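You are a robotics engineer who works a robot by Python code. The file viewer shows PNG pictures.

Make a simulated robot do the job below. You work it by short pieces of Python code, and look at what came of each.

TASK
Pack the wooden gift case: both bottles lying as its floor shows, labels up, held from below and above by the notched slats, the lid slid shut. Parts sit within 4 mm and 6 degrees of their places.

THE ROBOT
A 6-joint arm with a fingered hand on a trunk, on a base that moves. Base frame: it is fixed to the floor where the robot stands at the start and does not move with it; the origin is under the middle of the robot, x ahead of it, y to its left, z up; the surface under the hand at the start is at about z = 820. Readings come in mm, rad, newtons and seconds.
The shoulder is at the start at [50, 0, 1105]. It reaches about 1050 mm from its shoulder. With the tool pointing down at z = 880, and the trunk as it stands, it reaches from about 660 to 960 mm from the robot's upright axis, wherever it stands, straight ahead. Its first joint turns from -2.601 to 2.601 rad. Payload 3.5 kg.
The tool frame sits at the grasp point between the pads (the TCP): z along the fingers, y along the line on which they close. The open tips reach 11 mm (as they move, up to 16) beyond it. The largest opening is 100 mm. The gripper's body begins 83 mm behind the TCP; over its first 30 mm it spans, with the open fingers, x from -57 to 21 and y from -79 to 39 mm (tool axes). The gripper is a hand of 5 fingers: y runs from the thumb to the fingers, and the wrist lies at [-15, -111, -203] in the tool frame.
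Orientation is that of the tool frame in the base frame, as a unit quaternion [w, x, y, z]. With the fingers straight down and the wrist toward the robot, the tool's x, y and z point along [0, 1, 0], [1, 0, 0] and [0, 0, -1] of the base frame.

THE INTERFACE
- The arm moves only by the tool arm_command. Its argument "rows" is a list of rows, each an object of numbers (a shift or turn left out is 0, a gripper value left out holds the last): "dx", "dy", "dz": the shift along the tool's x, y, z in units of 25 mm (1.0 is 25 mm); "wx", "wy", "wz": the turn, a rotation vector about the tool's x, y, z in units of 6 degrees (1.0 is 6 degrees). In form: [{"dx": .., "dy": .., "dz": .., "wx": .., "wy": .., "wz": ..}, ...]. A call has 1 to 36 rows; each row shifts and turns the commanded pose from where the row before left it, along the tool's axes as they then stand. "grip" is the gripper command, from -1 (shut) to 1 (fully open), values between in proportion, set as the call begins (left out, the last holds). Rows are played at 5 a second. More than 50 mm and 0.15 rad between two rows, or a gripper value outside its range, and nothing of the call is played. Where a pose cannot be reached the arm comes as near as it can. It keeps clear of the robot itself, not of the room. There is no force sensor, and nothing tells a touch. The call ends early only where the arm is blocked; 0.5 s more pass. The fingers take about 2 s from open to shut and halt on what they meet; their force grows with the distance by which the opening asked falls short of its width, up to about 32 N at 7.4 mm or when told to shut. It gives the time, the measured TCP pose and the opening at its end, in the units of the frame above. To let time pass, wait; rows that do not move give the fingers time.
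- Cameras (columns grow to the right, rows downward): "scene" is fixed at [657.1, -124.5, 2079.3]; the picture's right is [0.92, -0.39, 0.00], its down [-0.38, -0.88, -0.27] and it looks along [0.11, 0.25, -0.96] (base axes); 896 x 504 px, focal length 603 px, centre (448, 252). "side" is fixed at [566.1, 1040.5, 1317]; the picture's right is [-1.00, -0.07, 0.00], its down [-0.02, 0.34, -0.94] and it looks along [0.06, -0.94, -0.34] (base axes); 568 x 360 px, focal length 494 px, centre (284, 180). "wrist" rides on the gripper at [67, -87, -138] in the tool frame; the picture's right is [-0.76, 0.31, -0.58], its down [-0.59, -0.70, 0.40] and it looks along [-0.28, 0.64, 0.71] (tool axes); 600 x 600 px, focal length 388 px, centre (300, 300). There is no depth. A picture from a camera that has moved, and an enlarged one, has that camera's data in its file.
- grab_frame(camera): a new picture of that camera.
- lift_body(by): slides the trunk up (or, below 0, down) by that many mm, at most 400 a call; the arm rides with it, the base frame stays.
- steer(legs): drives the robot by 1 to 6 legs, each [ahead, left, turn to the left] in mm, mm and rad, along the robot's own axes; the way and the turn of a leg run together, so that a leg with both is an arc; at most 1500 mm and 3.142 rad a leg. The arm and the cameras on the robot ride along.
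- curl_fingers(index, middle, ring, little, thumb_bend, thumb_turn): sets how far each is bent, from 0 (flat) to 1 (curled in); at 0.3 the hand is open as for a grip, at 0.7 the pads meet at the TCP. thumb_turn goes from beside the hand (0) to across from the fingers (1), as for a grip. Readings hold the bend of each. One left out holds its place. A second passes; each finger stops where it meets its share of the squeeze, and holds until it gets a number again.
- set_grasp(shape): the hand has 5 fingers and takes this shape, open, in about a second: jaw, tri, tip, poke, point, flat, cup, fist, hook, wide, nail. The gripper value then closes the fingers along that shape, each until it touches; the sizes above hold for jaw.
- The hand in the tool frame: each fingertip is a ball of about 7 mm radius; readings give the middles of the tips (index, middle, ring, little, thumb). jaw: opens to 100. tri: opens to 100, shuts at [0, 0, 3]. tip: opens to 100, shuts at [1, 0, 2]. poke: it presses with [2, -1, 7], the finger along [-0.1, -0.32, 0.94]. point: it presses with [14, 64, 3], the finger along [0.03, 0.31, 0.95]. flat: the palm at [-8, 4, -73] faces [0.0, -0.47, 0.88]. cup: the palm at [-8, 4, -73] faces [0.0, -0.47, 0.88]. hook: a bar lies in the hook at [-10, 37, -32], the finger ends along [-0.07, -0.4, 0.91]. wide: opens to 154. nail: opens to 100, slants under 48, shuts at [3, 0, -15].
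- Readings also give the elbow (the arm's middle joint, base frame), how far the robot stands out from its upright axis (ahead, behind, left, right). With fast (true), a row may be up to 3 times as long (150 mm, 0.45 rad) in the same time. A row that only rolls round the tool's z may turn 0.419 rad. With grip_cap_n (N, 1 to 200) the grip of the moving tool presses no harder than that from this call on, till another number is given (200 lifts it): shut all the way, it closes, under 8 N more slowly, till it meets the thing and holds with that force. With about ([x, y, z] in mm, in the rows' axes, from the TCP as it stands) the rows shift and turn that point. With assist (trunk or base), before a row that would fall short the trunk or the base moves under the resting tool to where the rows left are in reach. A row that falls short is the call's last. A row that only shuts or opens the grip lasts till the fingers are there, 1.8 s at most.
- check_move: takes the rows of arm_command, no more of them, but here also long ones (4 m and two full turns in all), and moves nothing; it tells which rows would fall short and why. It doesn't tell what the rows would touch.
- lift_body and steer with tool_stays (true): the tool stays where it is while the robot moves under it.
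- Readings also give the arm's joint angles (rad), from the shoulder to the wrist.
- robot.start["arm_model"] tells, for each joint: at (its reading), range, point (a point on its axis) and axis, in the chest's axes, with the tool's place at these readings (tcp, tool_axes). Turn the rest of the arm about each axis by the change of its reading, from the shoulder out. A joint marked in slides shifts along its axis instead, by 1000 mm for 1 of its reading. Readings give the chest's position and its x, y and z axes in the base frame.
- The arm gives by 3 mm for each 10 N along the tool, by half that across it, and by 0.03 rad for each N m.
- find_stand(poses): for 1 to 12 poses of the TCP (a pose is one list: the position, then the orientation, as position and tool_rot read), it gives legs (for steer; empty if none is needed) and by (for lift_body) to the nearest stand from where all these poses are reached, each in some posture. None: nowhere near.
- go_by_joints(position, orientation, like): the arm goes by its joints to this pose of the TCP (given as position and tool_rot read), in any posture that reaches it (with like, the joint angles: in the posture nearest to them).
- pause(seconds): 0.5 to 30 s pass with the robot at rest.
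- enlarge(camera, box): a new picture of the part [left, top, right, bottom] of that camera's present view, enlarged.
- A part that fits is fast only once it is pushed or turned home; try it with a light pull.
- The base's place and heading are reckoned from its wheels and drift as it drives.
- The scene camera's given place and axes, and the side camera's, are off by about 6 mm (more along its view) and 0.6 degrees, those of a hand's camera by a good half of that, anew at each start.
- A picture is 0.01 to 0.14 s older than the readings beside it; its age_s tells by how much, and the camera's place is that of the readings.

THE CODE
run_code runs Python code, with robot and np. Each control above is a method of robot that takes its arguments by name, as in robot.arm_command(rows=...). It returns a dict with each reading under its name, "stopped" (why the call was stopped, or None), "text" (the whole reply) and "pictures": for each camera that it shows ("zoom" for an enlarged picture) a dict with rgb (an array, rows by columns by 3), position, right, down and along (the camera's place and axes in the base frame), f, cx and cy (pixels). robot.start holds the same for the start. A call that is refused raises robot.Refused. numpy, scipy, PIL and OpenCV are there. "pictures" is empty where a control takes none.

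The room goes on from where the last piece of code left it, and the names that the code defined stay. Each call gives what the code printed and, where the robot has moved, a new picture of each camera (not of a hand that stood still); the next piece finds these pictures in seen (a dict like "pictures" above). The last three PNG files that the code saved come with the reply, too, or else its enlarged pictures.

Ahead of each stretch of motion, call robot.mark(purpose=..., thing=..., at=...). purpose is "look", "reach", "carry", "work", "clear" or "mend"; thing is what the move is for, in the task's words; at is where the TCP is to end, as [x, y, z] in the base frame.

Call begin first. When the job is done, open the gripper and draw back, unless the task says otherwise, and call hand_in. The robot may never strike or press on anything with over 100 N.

Request:
begin()

```text
The code runs in /workdir/runs/start0.
time: 0.0
position: [727.6, -147.3, 1107.5]
tool_rot: [0.0, 0.708, 0.707, 0.0]
finger_gap: 99.9
shape: jaw
bend: [0.3, 0.3, 0.3, 0.3, 0.3, 0.98]
fingertips: [[5.9, 55.3, -0.2], [-11.1, 57.5, 3.8], [-28.1, 57.8, 0.4], [-42.4, 52.8, -20.4], [0.3, -58.2, 2.8]]
joint angles: [0.279, 1.906, 0.0, 0.145, 0.173, -1.285, -0.274]
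elbow: [526.7, -139.3, 1278.9]
trunk travel left (down, up): [-600.0, 110.0]
robot x, y, heading: [1.2, 1.5, -0.001]
stands out: [798.0, 310.0, 310.0, 310.0]
chest position: [-0.5, 0.9, 1104.7]
chest axes: [[1.0, 0.0, 0.0006], [0.0, 1.0, -0.0003], [-0.0006, 0.0003, 1.0]]
at 0 s; pictures: scene, wrist, side
```

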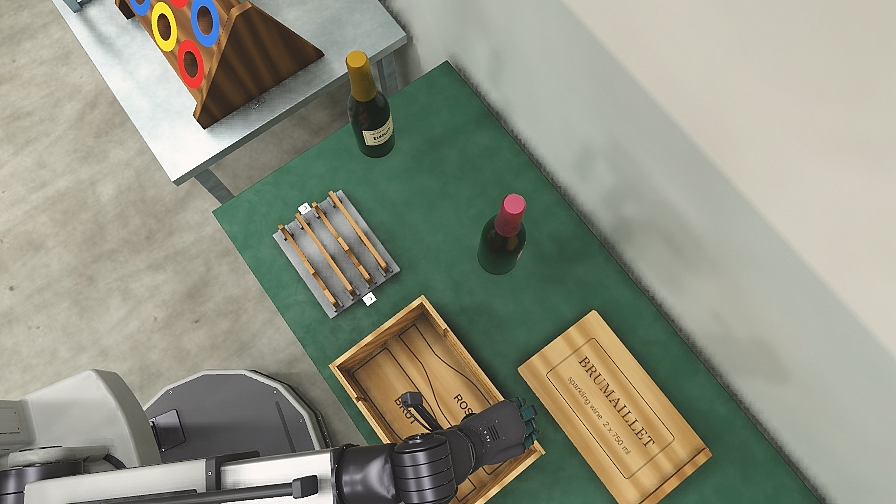

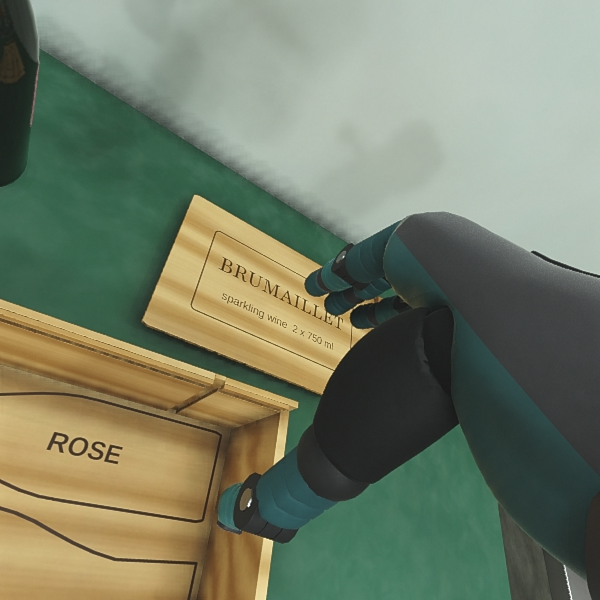

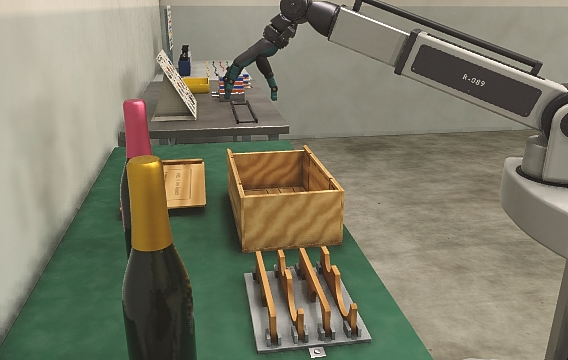

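```python
import json
print(robot.start.keys())
print(robot.start['arm_model'])
for k,v in robot.start['pictures'].items():
    print(k,{a:b for a,b in v.items() if a!='rgb'})
from PIL import Image
def save(p,name,scale=1):
    im=Image.fromarray(np.array(p['rgb']).astype('uint8'))
    if scale!=1: im=im.resize((int(im.width*scale),int(im.height*scale)),Image.LANCZOS)
    im.save(name)
z1=robot.enlarge(camera='scene',box=[260,170,420,330])['pictures']['zoom']
z2=robot.enlarge(camera='scene',box=[320,280,560,504])['pictures']['zoom']
z3=robot.enlarge(camera='side',box=[230,230,390,360])['pictures']['zoom']
for z in (z1,z2,z3): print(z['rgb'].shape,{a:b for a,b in z.items() if a!='rgb'})
```

```text
dict_keys(['stopped', 'text', 'time', 'position', 'tool_rot', 'finger_gap', 'shape', 'bend', 'fingertips', 'joint angles', 'elbow', 'trunk travel left (down, up)', 'robot x, y, heading', 'stands out', 'chest position', 'chest axes', 'pictures', 'arm_model'])
{'at': [0.2789, 1.9066, 0.0, 0.14451, 0.17366, -1.28369, -0.27437], 'range': [[-2.56563, 2.56563], [0.66323, 2.40855], [0.0, 0.0], [0.0, 0.33161], [-2.86234, 2.86234], [-2.00713, 2.00713], [-3.00197, 3.00197]], 'point': [[50.6, -0.3, -129.7], [50.6, -0.3, 0.3], [377.4, -93.9, 118.7], [526.7, -136.7, 172.8], [526.7, -136.7, 172.8], [617.5, -162.7, 205.7], [656.6, -162.7, 153.8]], 'axis': [[-0.0006, 0.0003, -1.0], [-0.2753, -0.9614, -0.0001], [0.0, 0.0, 0.0], [0.9078, -0.26, 0.329], [0.9078, -0.26, 0.329], [-0.2165, -0.9625, -0.1633], [0.6014, 0.0002, -0.7989]], 'slides': [False, False, False, True, False, False, False], 'tcp': [728.6, -147.6, 2.7], 'tool_axes': [[0.0001, 1.0, 0.0004], [1.0, -0.0001, -0.0005], [-0.0005, 0.0004, -1.0]]}
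scene {'position': array([ 657.1, -124.5, 2079.3]), 'right': array([ 0.9188, -0.3948,  0.    ]), 'down': array([-0.3802, -0.8847, -0.2696]), 'along': array([ 0.1064,  0.2477, -0.963 ]), 'f': 602.8, 'cx': 448.0, 'cy': 252.0, 'age_s': 0.108}
wrist {'position': array([ 639.7,  -81.3, 1245.3]), 'right': array([ 0.3066, -0.7558,  0.5787]), 'down': array([-0.7025, -0.5899, -0.3981]), 'along': array([ 0.6422, -0.2844, -0.7118]), 'f': 387.8, 'cx': 300.0, 'cy': 300.0, 'age_s': 0.11}
side {'position': array([ 566.1, 1040.5, 1317. ]), 'right': array([-0.9977, -0.0678,  0.    ]), 'down': array([-0.0231,  0.3396, -0.9403]), 'along': array([ 0.0637, -0.9381, -0.3403]), 'f': 494.5, 'cx': 284.0, 'cy': 180.0, 'age_s': 0.113}
(504, 896, 3) {'position': array([ 657.1, -124.5, 2079.3]), 'right': array([ 0.9188, -0.3948,  0.    ]), 'down': array([-0.3802, -0.8847, -0.2696]), 'along': array([ 0.1064,  0.2477, -0.963 ]), 'f': 1898.8, 'cx': 788.2, 'cy': 258.3, 'age_s': 0.108}
(504, 896, 3) {'position': array([ 657.1, -124.5, 2079.3]), 'right': array([ 0.9188, -0.3948,  0.    ]), 'down': array([-0.3802, -0.8847, -0.2696]), 'along': array([ 0.1064,  0.2477, -0.963 ]), 'f': 1356.3, 'cx': 466.0, 'cy': -63.0, 'age_s': 0.108}
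(360, 568, 3) {'position': array([ 566.1, 1040.5, 1317. ]), 'right': array([-0.9977, -0.0678,  0.    ]), 'down': array([-0.0231,  0.3396, -0.9403]), 'along': array([ 0.0637, -0.9381, -0.3403]), 'f': 1369.5, 'cx': 212.0, 'cy': -138.5, 'age_s': 0.113}
at 0 s; pictures: 002_zoom.png, 003_zoom.png, 004_zoom.png
```

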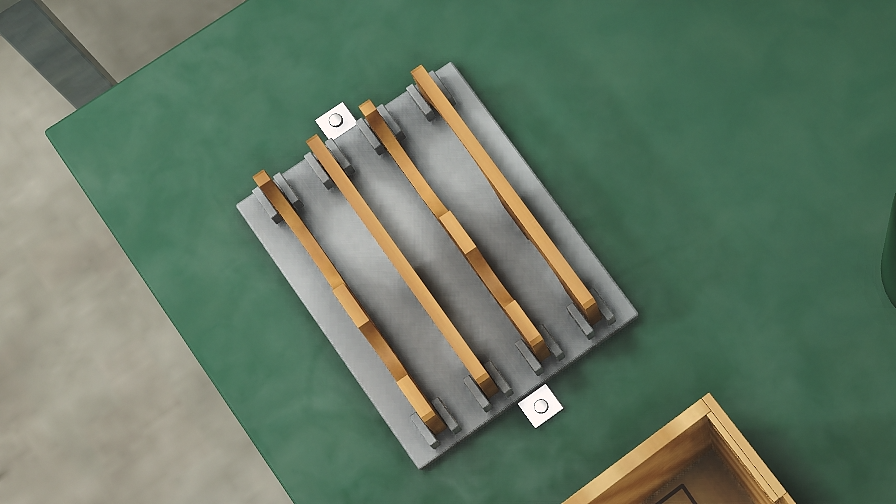

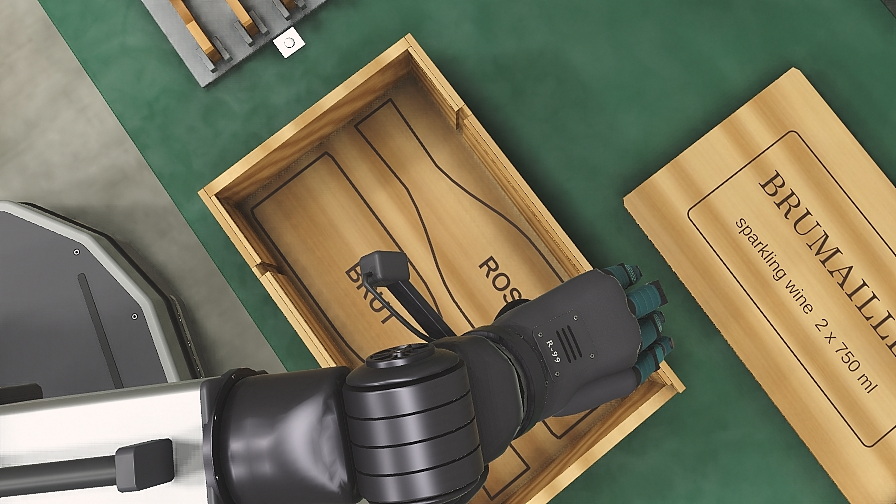

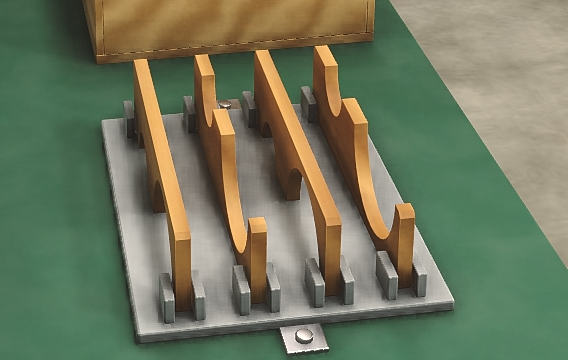

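```python
def Z(cam,box,name=None):
    z=robot.enlarge(camera=cam,box=box)['pictures']['zoom']
    return z
z4=Z('side',[210,130,360,260])
z5=Z('side',[110,85,230,230])
z6=Z('wrist',[0,280,320,600])
```

```text
at 0 s; pictures: 005_zoom.png, 006_zoom.png, 007_zoom.png
```

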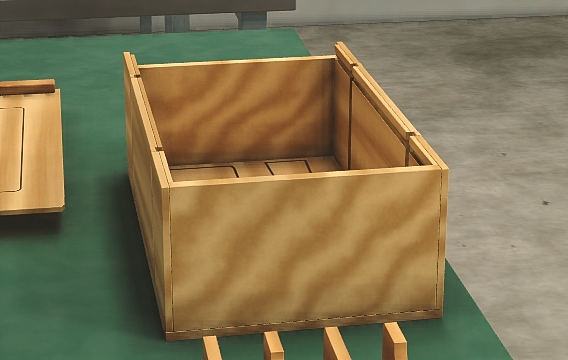

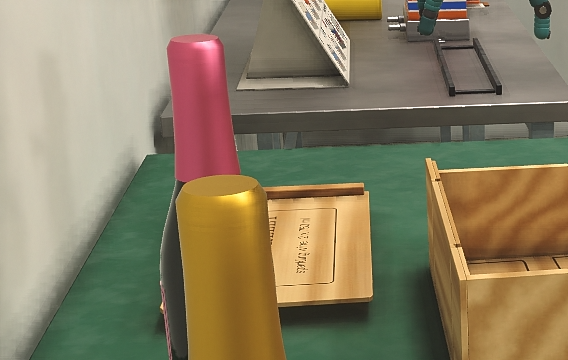

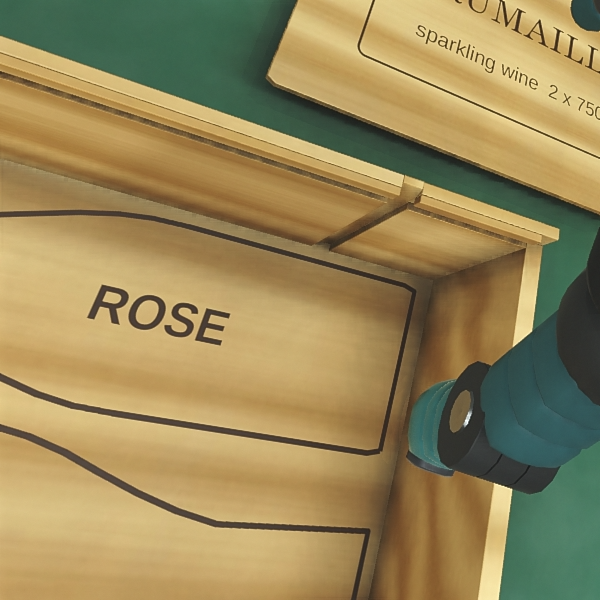

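```python
z7=Z('scene',[310,40,440,170])
z8=Z('scene',[440,180,570,290])
z9=Z('scene',[500,295,730,504])
```

```text
at 0 s; pictures: 008_zoom.png, 009_zoom.png, 010_zoom.png
```

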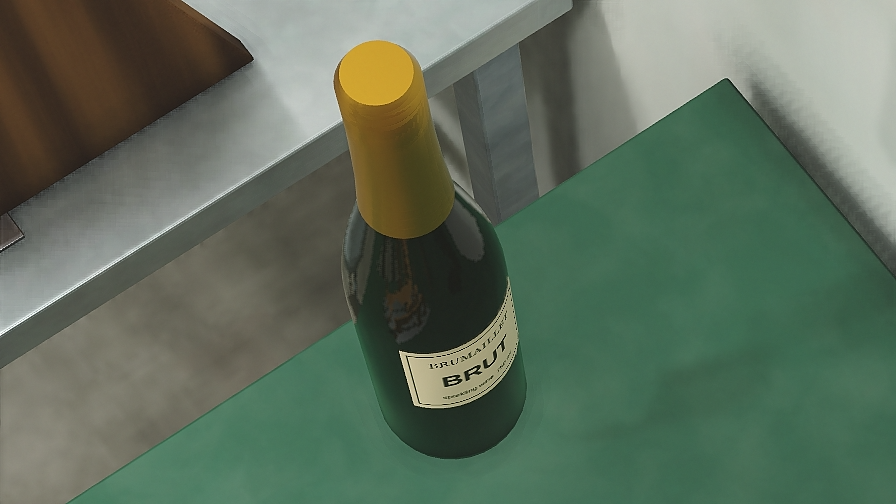

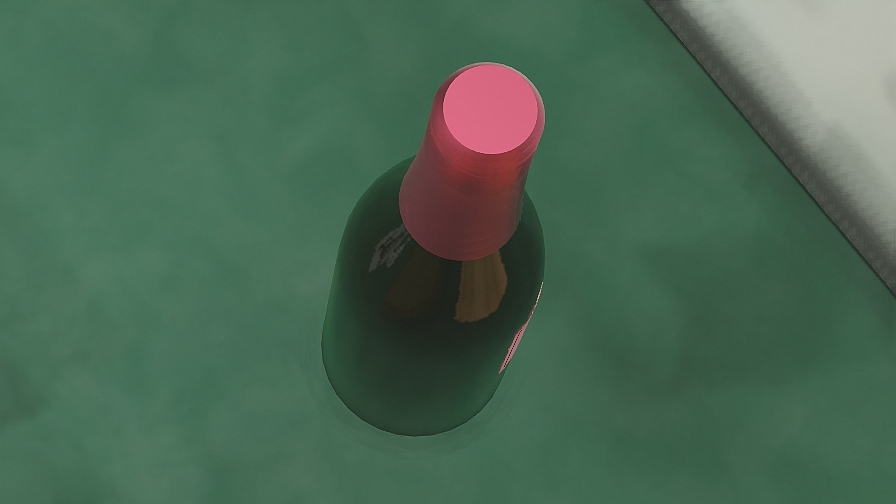

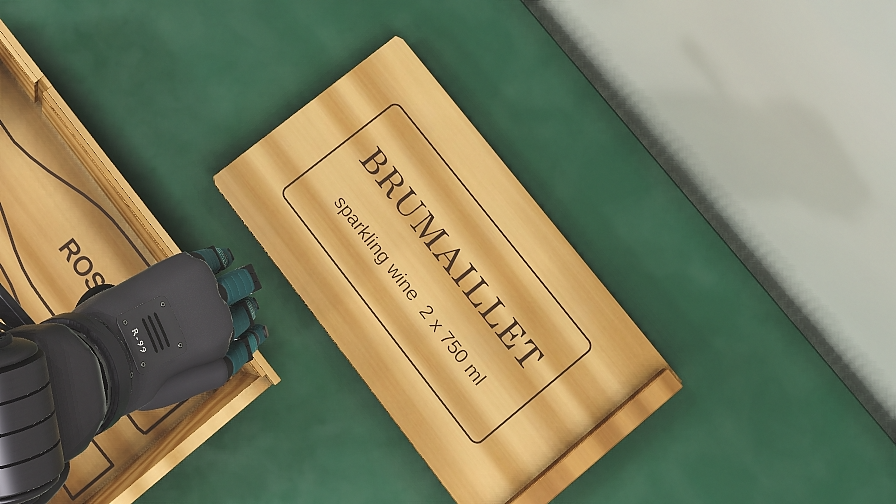

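```python
from scipy.spatial.transform import Rotation as Rot
np.set_printoptions(precision=1,suppress=True,linewidth=150)
def ray(p,u,v):
    d=np.array(p['along'])+np.array(p['right'])*(u-p['cx'])/p['f']+np.array(p['down'])*(v-p['cy'])/p['f']
    return np.array(p['position'],float),d/np.linalg.norm(d)
def onz(p,u,v,z):
    o,d=ray(p,u,v); return o+d*(z-o[2])/d[2]
def onplane(p,u,v,n,c):
    o,d=ray(p,u,v); n=np.array(n,float); return o+d*(c-o@n)/(d@n)
def tri(*obs):
    A=np.zeros((3,3));b=np.zeros(3);rs=[]
    for p,u,v in obs:
        o,d=ray(p,u,v);M=np.eye(3)-np.outer(d,d);A+=M;b+=M@o;rs.append((o,M))
    x=np.linalg.solve(A,b)
    return x,[round(float(np.linalg.norm(M@(x-o))),1) for o,M in rs]
def proj(p,X):
    d=np.array(X,float)-np.array(p['position'])
    w=d@np.array(p['along'])
    return np.stack([p['cx']+p['f']*(d@np.array(p['right']))/w,p['cy']+p['f']*(d@np.array(p['down']))/w],-1)
print('case +y +x top corner',tri((z2,408,34),(z4,166,183)))
print('case +y -x top corner',tri((z2,198,191),(z4,447,166)))
print('case -y +x top corner',tri((z2,685,388),(z4,123,53),(z6,558,229)))
print('rack corners',tri((z1,236,206),(z3,454,302)),tri((z1,451,62),(z3,136,335)),tri((z1,638,314),(z3,102,120)))
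print('screw',tri((z1,336,120),(z3,304,335)),tri((z1,541,406),(z3,225,104)))
print('brut top',tri((z7,376,73),(z5,219,185)))
print('rose top',tri((z8,490,108),(z5,195,39)))
print('lid corner',tri((z9,214,178),(z5,373,297),(z6,267,78)))
print('table corner',tri((z7,727,79),(z7,727,79)) if 0 else '', onz(z7,727,79,820), onz(z1,46,131,820))
```

```text
case +y +x top corner (array([708.9, 109.4, 942.1]), [5.6, 5.6])
case +y -x top corner (array([499.3,  55. , 941.2]), [6.5, 6.5])
case -y +x top corner (array([ 804.7, -242.7,  938.8]), [8.6, 4.8, 4.5])
rack corners (array([465.7, 385.8, 817.6]), [7.0, 7.0]) (array([641.4, 428.2, 818.7]), [7.9, 7.9]) (array([693.3, 204.9, 819. ]), [6.9, 6.9])
screw (array([550.7, 419.2, 816.7]), [6.9, 6.9]) (array([608.9, 171.5, 816.2]), [6.8, 6.8])
brut top (array([ 757.7,  508.9, 1144.2]), [6.3, 6.3])
rose top (array([ 898.9,  151.6, 1142.4]), [5.2, 5.2])
lid corner (array([834.9, -85.8, 839.6]), [7.7, 3.7, 4.6])
table corner  [981.1 635.7 820. ] [354.2 490.3 820. ]
at 0 s; pictures: none, as the robot has not moved
```

```python
a1=Z('wrist',[165,350,305,490])
a2=Z('scene',[395,288,480,372])
a3=Z('scene',[320,340,404,424])
```

```text
at 0 s; pictures: 011_zoom.png, 012_zoom.png, 013_zoom.png
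```

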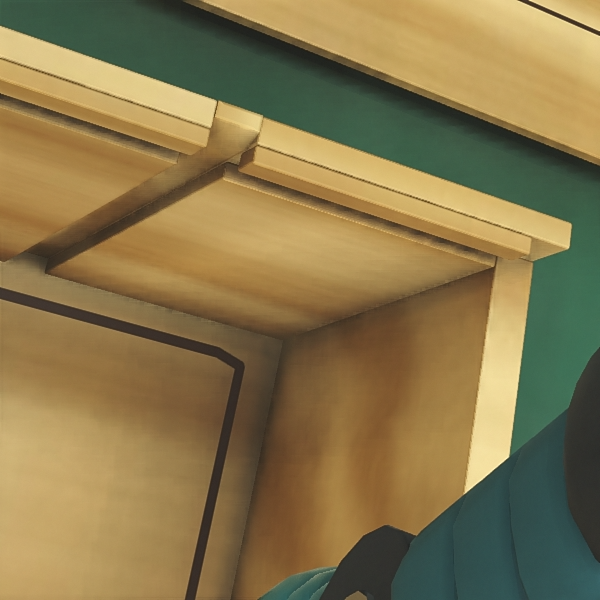

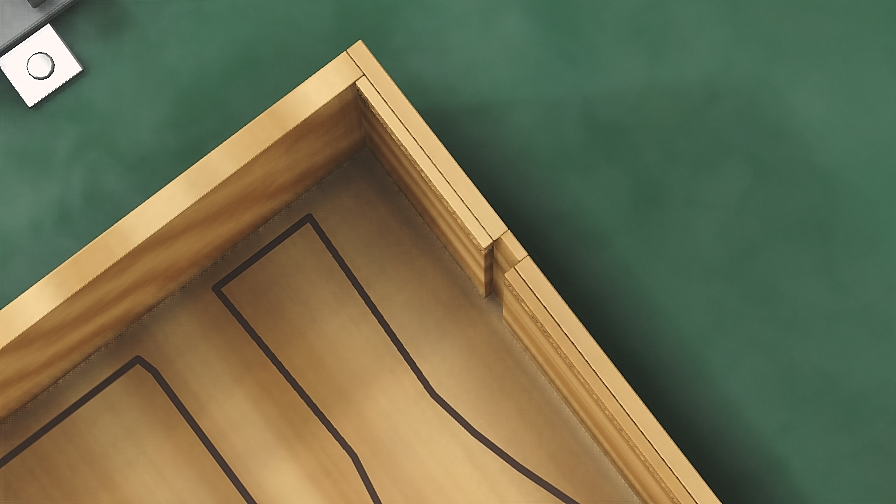

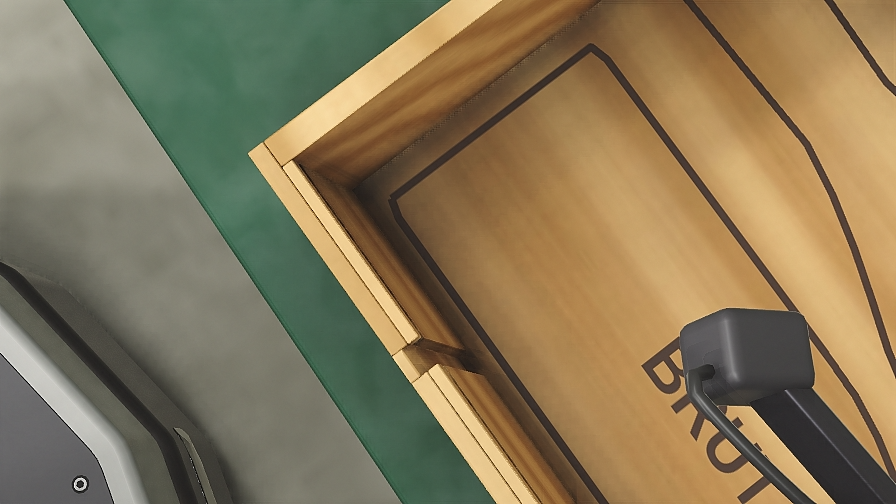

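```python
a4=Z('side',[280,140,350,200])
a5=Z('side',[215,140,285,200])
a6=Z('side',[275,240,370,300])
```

```text
at 0 s; pictures: 014_zoom.png, 015_zoom.png, 016_zoom.png
```

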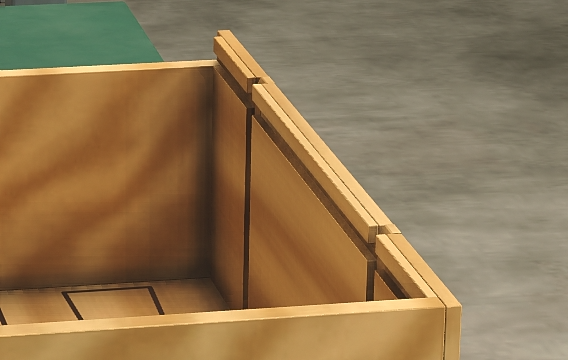

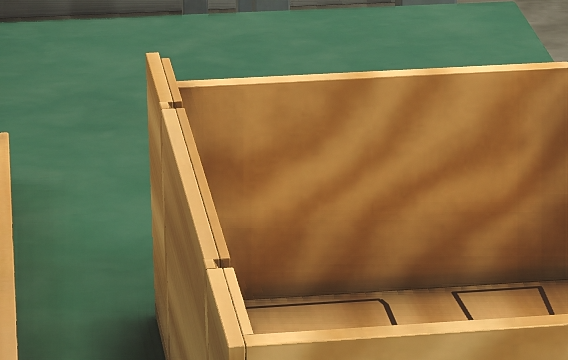

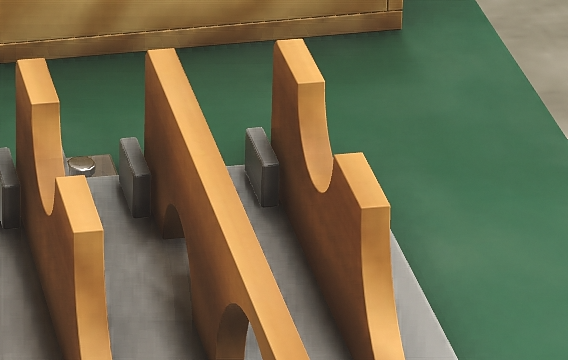

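```python
from scipy.optimize import least_squares
def adj(p,dp):
    q=dict(p); R=Rot.from_rotvec(np.array(dp[3:])).as_matrix()
    q['position']=np.array(p['position'])+np.array(dp[:3])
    for k in('right','down','along'): q[k]=R@np.array(p[k])
    return q
# case model params: cx,cy,th,W(half outer),L(half outer),H(top z),g(groove centre),gw(half gap top),zt(table)
def casept(P,u,v,z):
    c,s=np.cos(P[2]),np.sin(P[2]); return np.array([P[0]+c*u-s*v,P[1]+s*u+c*v,z])
def obsl(P):
    cx,cy,th,W,L,H,g,gw,zt=P[:9]
    O=[]
    def a(cam,p,px,u,v,z):O.append((cam,p,px,casept(P,u,v,z)))
    a('scene',a2,(361,40),W,L,H);a('scene',a3,(248,153),-W,L,H);a('scene',z9,(280,379),W,-L,H)
    a('side',a5,(228,347),W,L,H);a('side',a4,(461,306),-W,L,H);a('side',a5,(146,53),W,-L,H);a('side',a4,(229,30),-W,-L,H)
    a('wrist',a1,(571,222),W,-L,H)
    a('scene',a2,(508,230),W,g+gw,H);a('scene',a2,(527,256),W,g-gw,H)
    a('scene',a3,(392,356),-W,g+gw,H);a('scene',a3,(413,383),-W,g-gw,H)
    a('wrist',a1,(218,100),W,-g+gw,H);a('wrist',a1,(263,116),W,-g-gw,H)
    a('side',a5,(206,268),W,g+gw,H);a('side',a5,(162,108),W,-g+gw,H)
    a('side',a4,(401,233),-W,g+gw,H);a('side',a4,(275,83),-W,-g+gw,H)
    a('side',z4,(166,341),W,L,zt);a('side',z4,(442,317),-W,L,zt)
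    return O
pairs=[[('scene',z1,(236,206)),('side',z3,(454,302))],[('scene',z1,(451,62)),('side',z3,(136,335))],[('scene',z1,(638,314)),('side',z3,(102,120))],
[('scene',z1,(336,120)),('side',z3,(304,335))],[('scene',z1,(541,406)),('side',z3,(225,104))],
[('scene',z7,(376,73)),('side',z5,(219,185))],[('scene',z8,(490,108)),('side',z5,(195,39))],
[('scene',z9,(214,178)),('side',z5,(373,297)),('wrist',z6,(267,78))]]
def res(x):
    P=x[:9];D={'scene':x[9:15],'side':x[15:21],'wrist':x[21:27]};r=[]
    for cam,p,px,X in obsl(P):
        q=adj(p,D[cam]); r+=list((proj(q,X)-px)/2.0)
    for pr in pairs:
        X,_=tri(*[(adj(p,D[c]),*px) for c,p,px in pr])
        for c,p,px in pr: r+=list((proj(adj(p,D[c]),X)-px)/2.0)
    for c,s in(('scene',1),('side',1),('wrist',.55)):
        r+=list(D[c][:3]/(5*s))+list(D[c][3:]/(0.007*s))
    r.append((P[8]-820)/3)
    return np.array(r)
x0=np.r_[650,-90,0.25,108,182,941,120,6,820,np.zeros(18)]
s=least_squares(res,x0,x_scale=np.r_[1,1,.01,np.ones(6),np.tile([1,1,1,.001,.001,.001],3)])
with np.printoptions(precision=4): print(s.x[:9],np.degrees(s.x[2]),s.x[9:15],s.x[15:21],s.x[21:27],sep='\n')
print(s.fun)
CP=s.x[:9].copy();DC={'scene':s.x[9:15].copy(),'side':s.x[15:21].copy(),'wrist':s.x[21:27].copy()}
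import cv2
def rect(p,z,ur=(-130,130),vr=(-200,200),sc=3,P=None):
    P=CP if P is None else P
    us=np.arange(ur[0],ur[1],1/sc);vs=np.arange(vr[1],vr[0],-1/sc)
    U,V=np.meshgrid(us,vs);c,s_=np.cos(P[2]),np.sin(P[2])
    X=np.stack([P[0]+c*U-s_*V,P[1]+s_*U+c*V,np.full_like(U,z)],-1)
    m=proj(p,X).astype('float32')
    return cv2.remap(np.array(p['rgb']).astype('uint8'),m[...,0]-0.5,m[...,1]-0.5,cv2.INTER_CUBIC)
i1=rect(adj(z2,DC['scene']),828,sc=2.5);i2=rect(adj(robot.start['pictures']['wrist'],DC['wrist']),828,sc=2.5)
Image.fromarray(np.hstack([i1,i2])).save('r.png')
```

```text
[655.5502 -92.8992   0.2523 109.7545 182.0442 944.1072  99.9837   5.0821 818.233 ]
14.457596480757461
[ 3.4909  0.1182  1.038   0.0018 -0.0067 -0.0014]
[-0.9847 -2.8211  0.6245 -0.0035  0.0021  0.0009]
[-0.7581  0.8176  0.9818 -0.0003 -0.0001 -0.0007]
[-0.1  0.1  0.3  0.4  0.4  0.3  0.1 -0.3  0.  -0.2  0.3 -0.2  0.3 -0.1  0.4  0.3  0.  -0.2  0.4 -0.5  0.3 -0.1 -0.6  0.  -0.3 -0.1 -0.1 -0.2  0.4
  0.5  0.1  0.4 -0.2  0.2 -0.4 -0.1 -0.1 -0.3 -0.1 -0.  -0.1  0.1  0.  -0.   0.3 -0.1  0.5 -0.  -0.1  0.1 -0.1 -0.  -0.2  0.1 -0.2  0.  -0.2  0.1
 -0.1 -0.   0.1 -0.1  0.2 -0.  -0.3  0.3 -0.2 -0.1 -0.7  0.2 -0.6 -0.1  0.2  0.1  0.7  0.   0.2  0.3 -1.  -0.2 -0.2 -0.6  0.1 -0.5  0.3  0.1 -0.3
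  0.3  0.4 -0.1 -0.  -0.2 -0.6]
at 0 s; pictures: r.png
```

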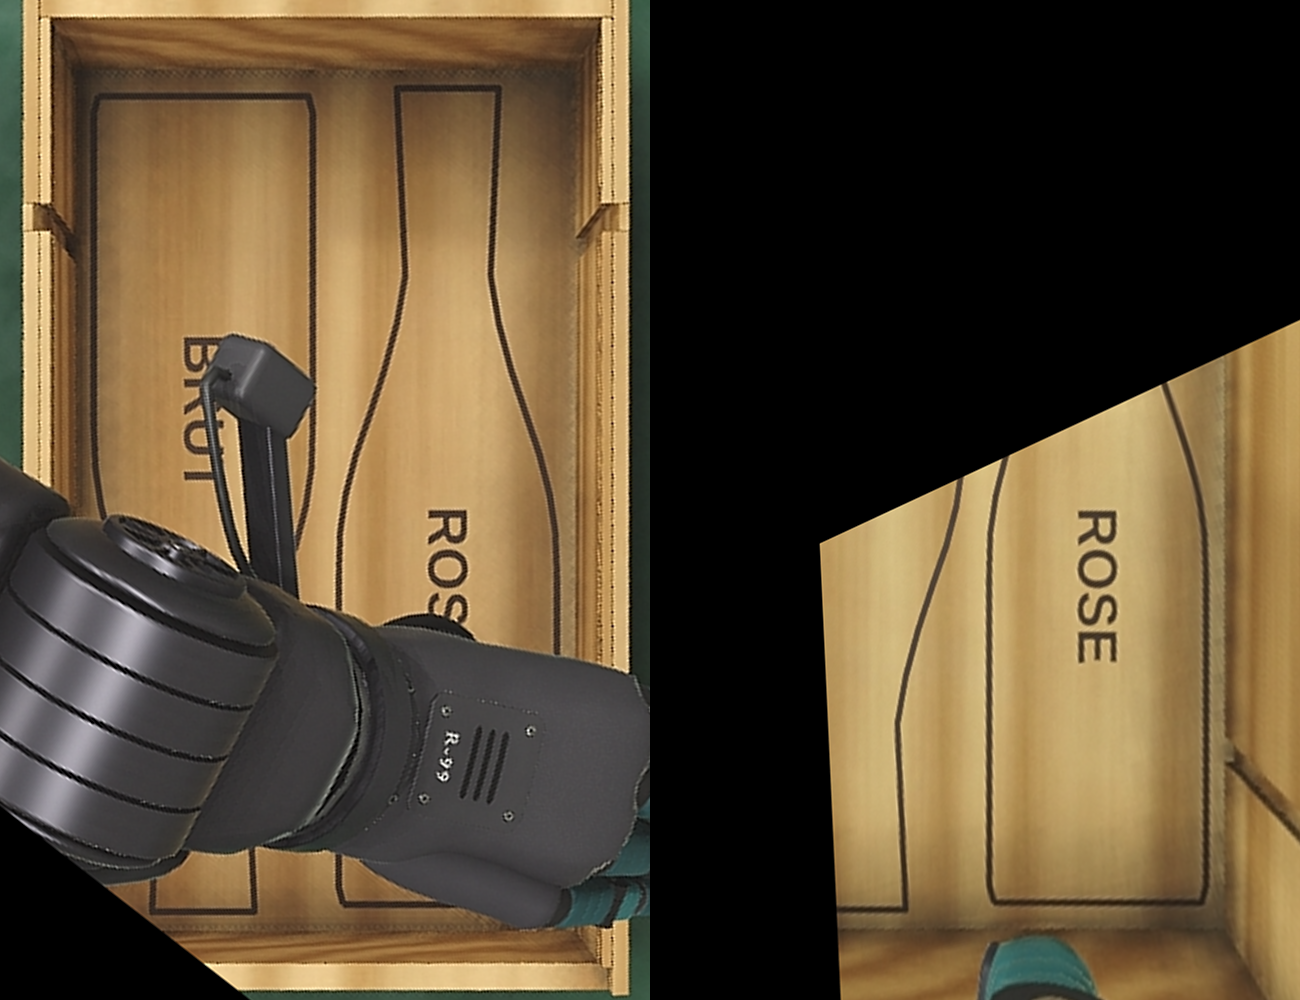

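```python
b1=Z('side',[205,0,335,110])
b2=Z('side',[240,243,320,355])
b3=Z('side',[100,145,220,360])
```

```text
at 0 s; pictures: 017_zoom.png, 018_zoom.png, 019_zoom.png
```

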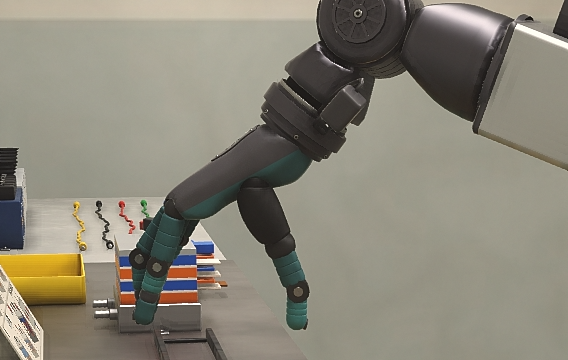

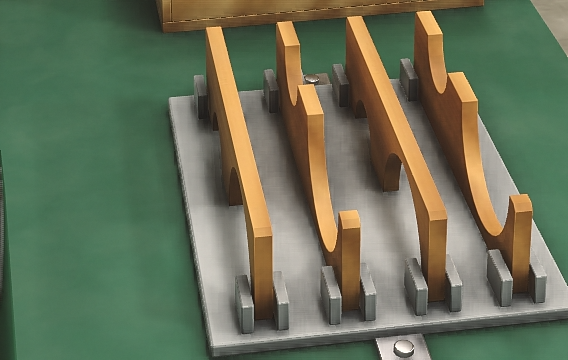

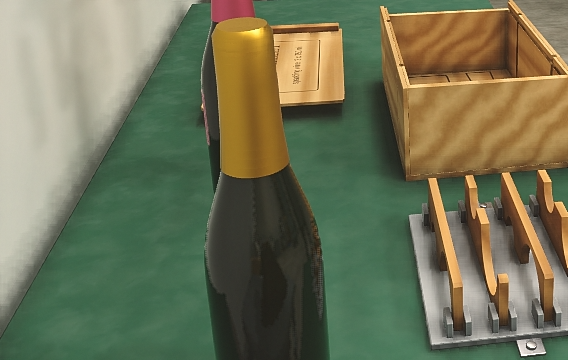

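```python
S=lambda p:adj(p,DC['scene']); D_=lambda p:adj(p,DC['side'])
c1=Z('scene',[268,205,352,289]);c2=Z('scene',[305,235,405,325]);c3=Z('scene',[290,180,385,265])
print('brut top',tri((S(z7),376,73),(D_(z5),219,185)))
print('rose top',tri((S(z8),490,108),(D_(z5),195,39)))
print('lid corner',tri((S(z9),214,178),(D_(z5),373,297)))
print('rack corners',tri((S(z1),236,206),(D_(z3),454,302)),tri((S(z1),451,62),(D_(z3),136,335)),tri((S(z1),638,314),(D_(z3),102,120)))
```

```text
brut top (array([ 762.4,  507.3, 1147.9]), [0.2, 0.2])
rose top (array([ 903.2,  150.5, 1147.2]), [0.3, 0.3])
lid corner (array([837.6, -85.5, 844.1]), [1.1, 1.1])
rack corners (array([472. , 386.7, 823.9]), [0.0, 0.0]) (array([646.8, 428. , 824.4]), [0.5, 0.5]) (array([698.5, 205.1, 824.9]), [0.2, 0.2])
at 0 s; pictures: 020_zoom.png, 021_zoom.png, 022_zoom.png
```

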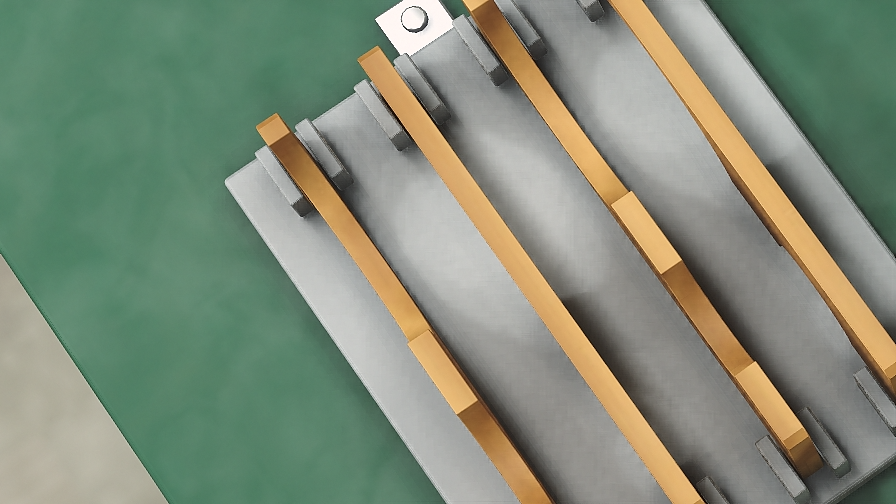

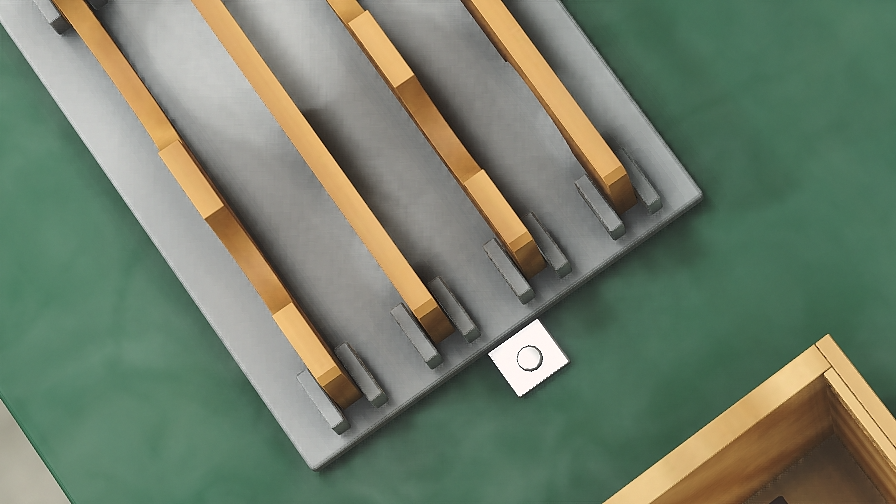

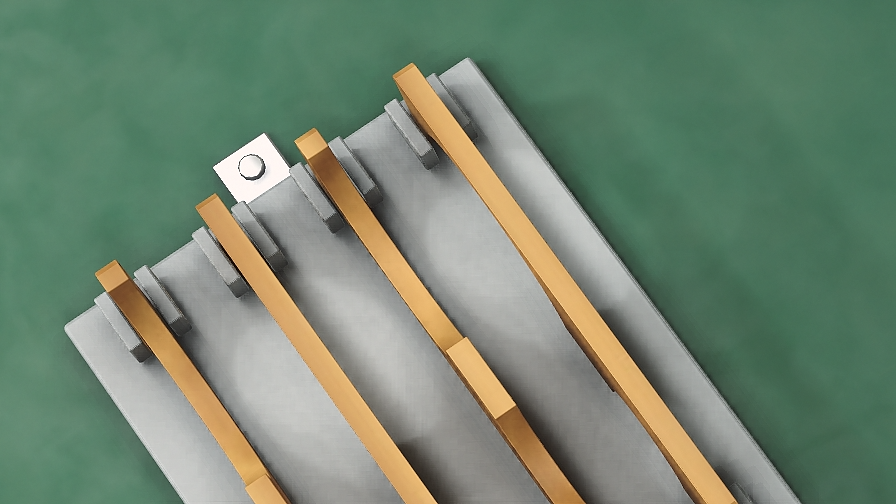

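```python
T=lambda a,pa,b,pb: tri((S(a),*pa),(D_(b),*pb))
# slat1 middle post corners
m1=[T(c1,(408,343),a6,(362,208)),T(c1,(429,330),a6,(390,206))]
print(T(c1,(408,343),a6,(390,206)),T(c1,(429,330),a6,(362,208)))
print(T(c1,(457,414),a6,(362,152)),T(c1,(477,402),a6,(335,155)))
print('s3',T(c1,(612,204),a6,(103,231)),T(c1,(632,192),a6,(73,233)),T(c1,(662,274),a6,(86,176)),T(c1,(681,260),a6,(56,178)))
print('s1 ends',T(c3,(96,272),b2,(531,194)),T(c3,(114,260),b2,(511,196)),T(c2,(314,378),a6,(303,39)),T(c2,(332,366),a6,(276,41)))
print('s3 ends',T(c3,(296,139),b2,(358,210)),T(c3,(314,128),b2,(339,212)),T(c2,(507,243),a6,(44,58)),T(c2,(526,232),a6,(16,60)))
print('s2 ends',T(c3,(197,205),b2,(445,206)),T(c3,(215,194),b2,(427,208)),T(c2,(410,310),a6,(174,48)),T(c2,(429,298),a6,(147,50)))
print('s4 ends',T(c3,(394,74),b2,(271,227)),T(c3,(412,63),b2,(253,229)),T(c2,(600,178),b2,(222,26)),T(c2,(619,165),b2,(206,27)))
# bottle profile from side view b3 (brut)
def prof(p,top,pts):
    for (u,v) in pts:
        o,d=ray(p,u,v)
        t=((top[:2]-o[:2])@d[:2])/(d[:2]@d[:2]);X=o+t*d
        print((u,v),'r=%.1f s=%.1f'%(np.linalg.norm(X[:2]-top[:2]),X[2]-819))
top=np.array([762.4,507.3,1147.9])
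im=np.array(b3['rgb']).astype(float)
prof(D_(b3),top,[(213,35),(273,32),(215,70),(276,65),(218,120),(282,110),(220,170),(289,165),(213,200),(303,192),(206,240),(318,235),(206,280),(326,280),(212,350),(328,350)])
```

```text
(array([519.1, 285.1, 877.3]), [0.3, 0.3]) (array([527.2, 286.7, 877.2]), [0.4, 0.4])
(array([526.1, 254.8, 877.5]), [0.2, 0.2]) (array([534. , 256.2, 877. ]), [0.0, 0.0])
s3 (array([600.9, 304.4, 877.1]), [0.3, 0.3]) (array([609.1, 305.9, 877. ]), [0.1, 0.1]) (array([607.7, 273.9, 877. ]), [0.5, 0.5]) (array([616. , 276. , 877.2]), [0.1, 0.1])
s1 ends (array([497.5, 378.4, 882.1]), [0.5, 0.5]) (array([505.9, 380.1, 881.8]), [0.7, 0.7]) (array([542.6, 183.2, 877.6]), [0.1, 0.1]) (array([550.7, 184.8, 877.4]), [0.6, 0.6])
s3 ends (array([579.4, 397.6, 882.1]), [0.1, 0.1]) (array([587.5, 399.2, 881.8]), [0.7, 0.7]) (array([624.7, 202.4, 877.7]), [0.0, 0.0]) (array([633. , 203.6, 877.3]), [0.5, 0.5])
s2 ends (array([538.5, 388.7, 880.3]), [0.3, 0.3]) (array([546.4, 390.2, 879.9]), [0.4, 0.4]) (array([583.6, 192.9, 877.9]), [0.2, 0.2]) (array([591.8, 194.4, 877.6]), [0.6, 0.6])
s4 ends (array([619.8, 408.7, 878.4]), [0.3, 0.3]) (array([627.6, 410.3, 878.1]), [0.2, 0.2]) (array([664.9, 211.7, 877.9]), [0.0, 0.0]) (array([673.7, 213.6, 877.9]), [0.4, 0.4])
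(213, 35) r=19.1 s=323.1
(273, 32) r=20.8 s=321.7
(215, 70) r=20.3 s=297.8
(276, 65) r=20.9 s=297.3
(218, 120) r=22.0 s=260.3
(282, 110) r=22.5 s=262.7
(220, 170) r=24.4 s=221.4
(289, 165) r=24.2 s=218.5
(213, 200) r=31.6 s=198.4
(303, 192) r=32.8 s=195.2
(206, 240) r=39.7 s=166.9
(318, 235) r=41.5 s=157.3
(206, 280) r=43.2 s=133.4
(326, 280) r=45.2 s=116.5
(212, 350) r=45.2 s=70.4
(328, 350) r=43.0 s=50.1
at 0 s; pictures: none, as the robot has not moved
```

```python
def samp(p,X):
    m=proj(p,X).astype('float32')
    return cv2.remap(np.array(p['rgb']).astype('uint8'),m[...,0]-0.5,m[...,1]-0.5,cv2.INTER_CUBIC)
def unroll(p,c,z0=819,r=44,sr=(20,170)):
    A,Sg=np.meshgrid(np.radians(np.arange(-180,180,1/3)),np.arange(sr[1],sr[0],-0.5))
    X=np.stack([c[0]+r*np.cos(A),c[1]+r*np.sin(A),z0+Sg],-1)
    im=samp(p,X); n=np.stack([np.cos(A),np.sin(A),0*A],-1)
    vis=((np.array(p['position'])-X)*n).sum(-1)>0
    im[~vis]=40
    for a in range(-180,180,30):
        x=(a+180)*3; cv2.line(im,(x,0),(x,12),(255,255,0),1); cv2.putText(im,str(a),(x+2,24),0,0.45,(255,255,0),1)
    return im
BR=np.array([762.4,507.3]);RO=np.array([903.2,150.5])
d1=Z('scene',[345,100,405,160]);d2=Z('scene',[480,215,540,275]);d3=Z('side',[100,170,160,260]);d4=Z('wrist',[0,20,120,200])
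ims=[unroll(S(d1),BR),unroll(S(d2),RO),unroll(D_(d3),RO),unroll(adj(d4,DC['wrist']),RO)]
Image.fromarray(np.vstack(ims)).save('u.png')
# hand profile
p0=np.array(robot.start['position'])
Y,Zz=np.meshgrid(np.arange(90,-190,-1/3),np.arange(-260,30,1/3))
X=np.stack([p0[0]+Y,np.full_like(Y,p0[1]+3),p0[2]-Zz],-1)
im=samp(D_(b1),X)
for y in range(80,-190,-20):
    x=(90-y)*3;cv2.line(im,(x,0),(x,870),(255,255,0) if y else (255,0,0),1);cv2.putText(im,str(y),(x+2,12),0,0.4,(255,0,0),1)
for z in range(-240,30,20):
    y=(z+260)*3;cv2.line(im,(0,y),(840,y),(255,255,0) if z else (255,0,0),1);cv2.putText(im,str(z),(2,y-2),0,0.4,(255,0,0),1)
Image.fromarray(im).save('h.png')
```

```text
at 0 s; pictures: u.png, h.png
```

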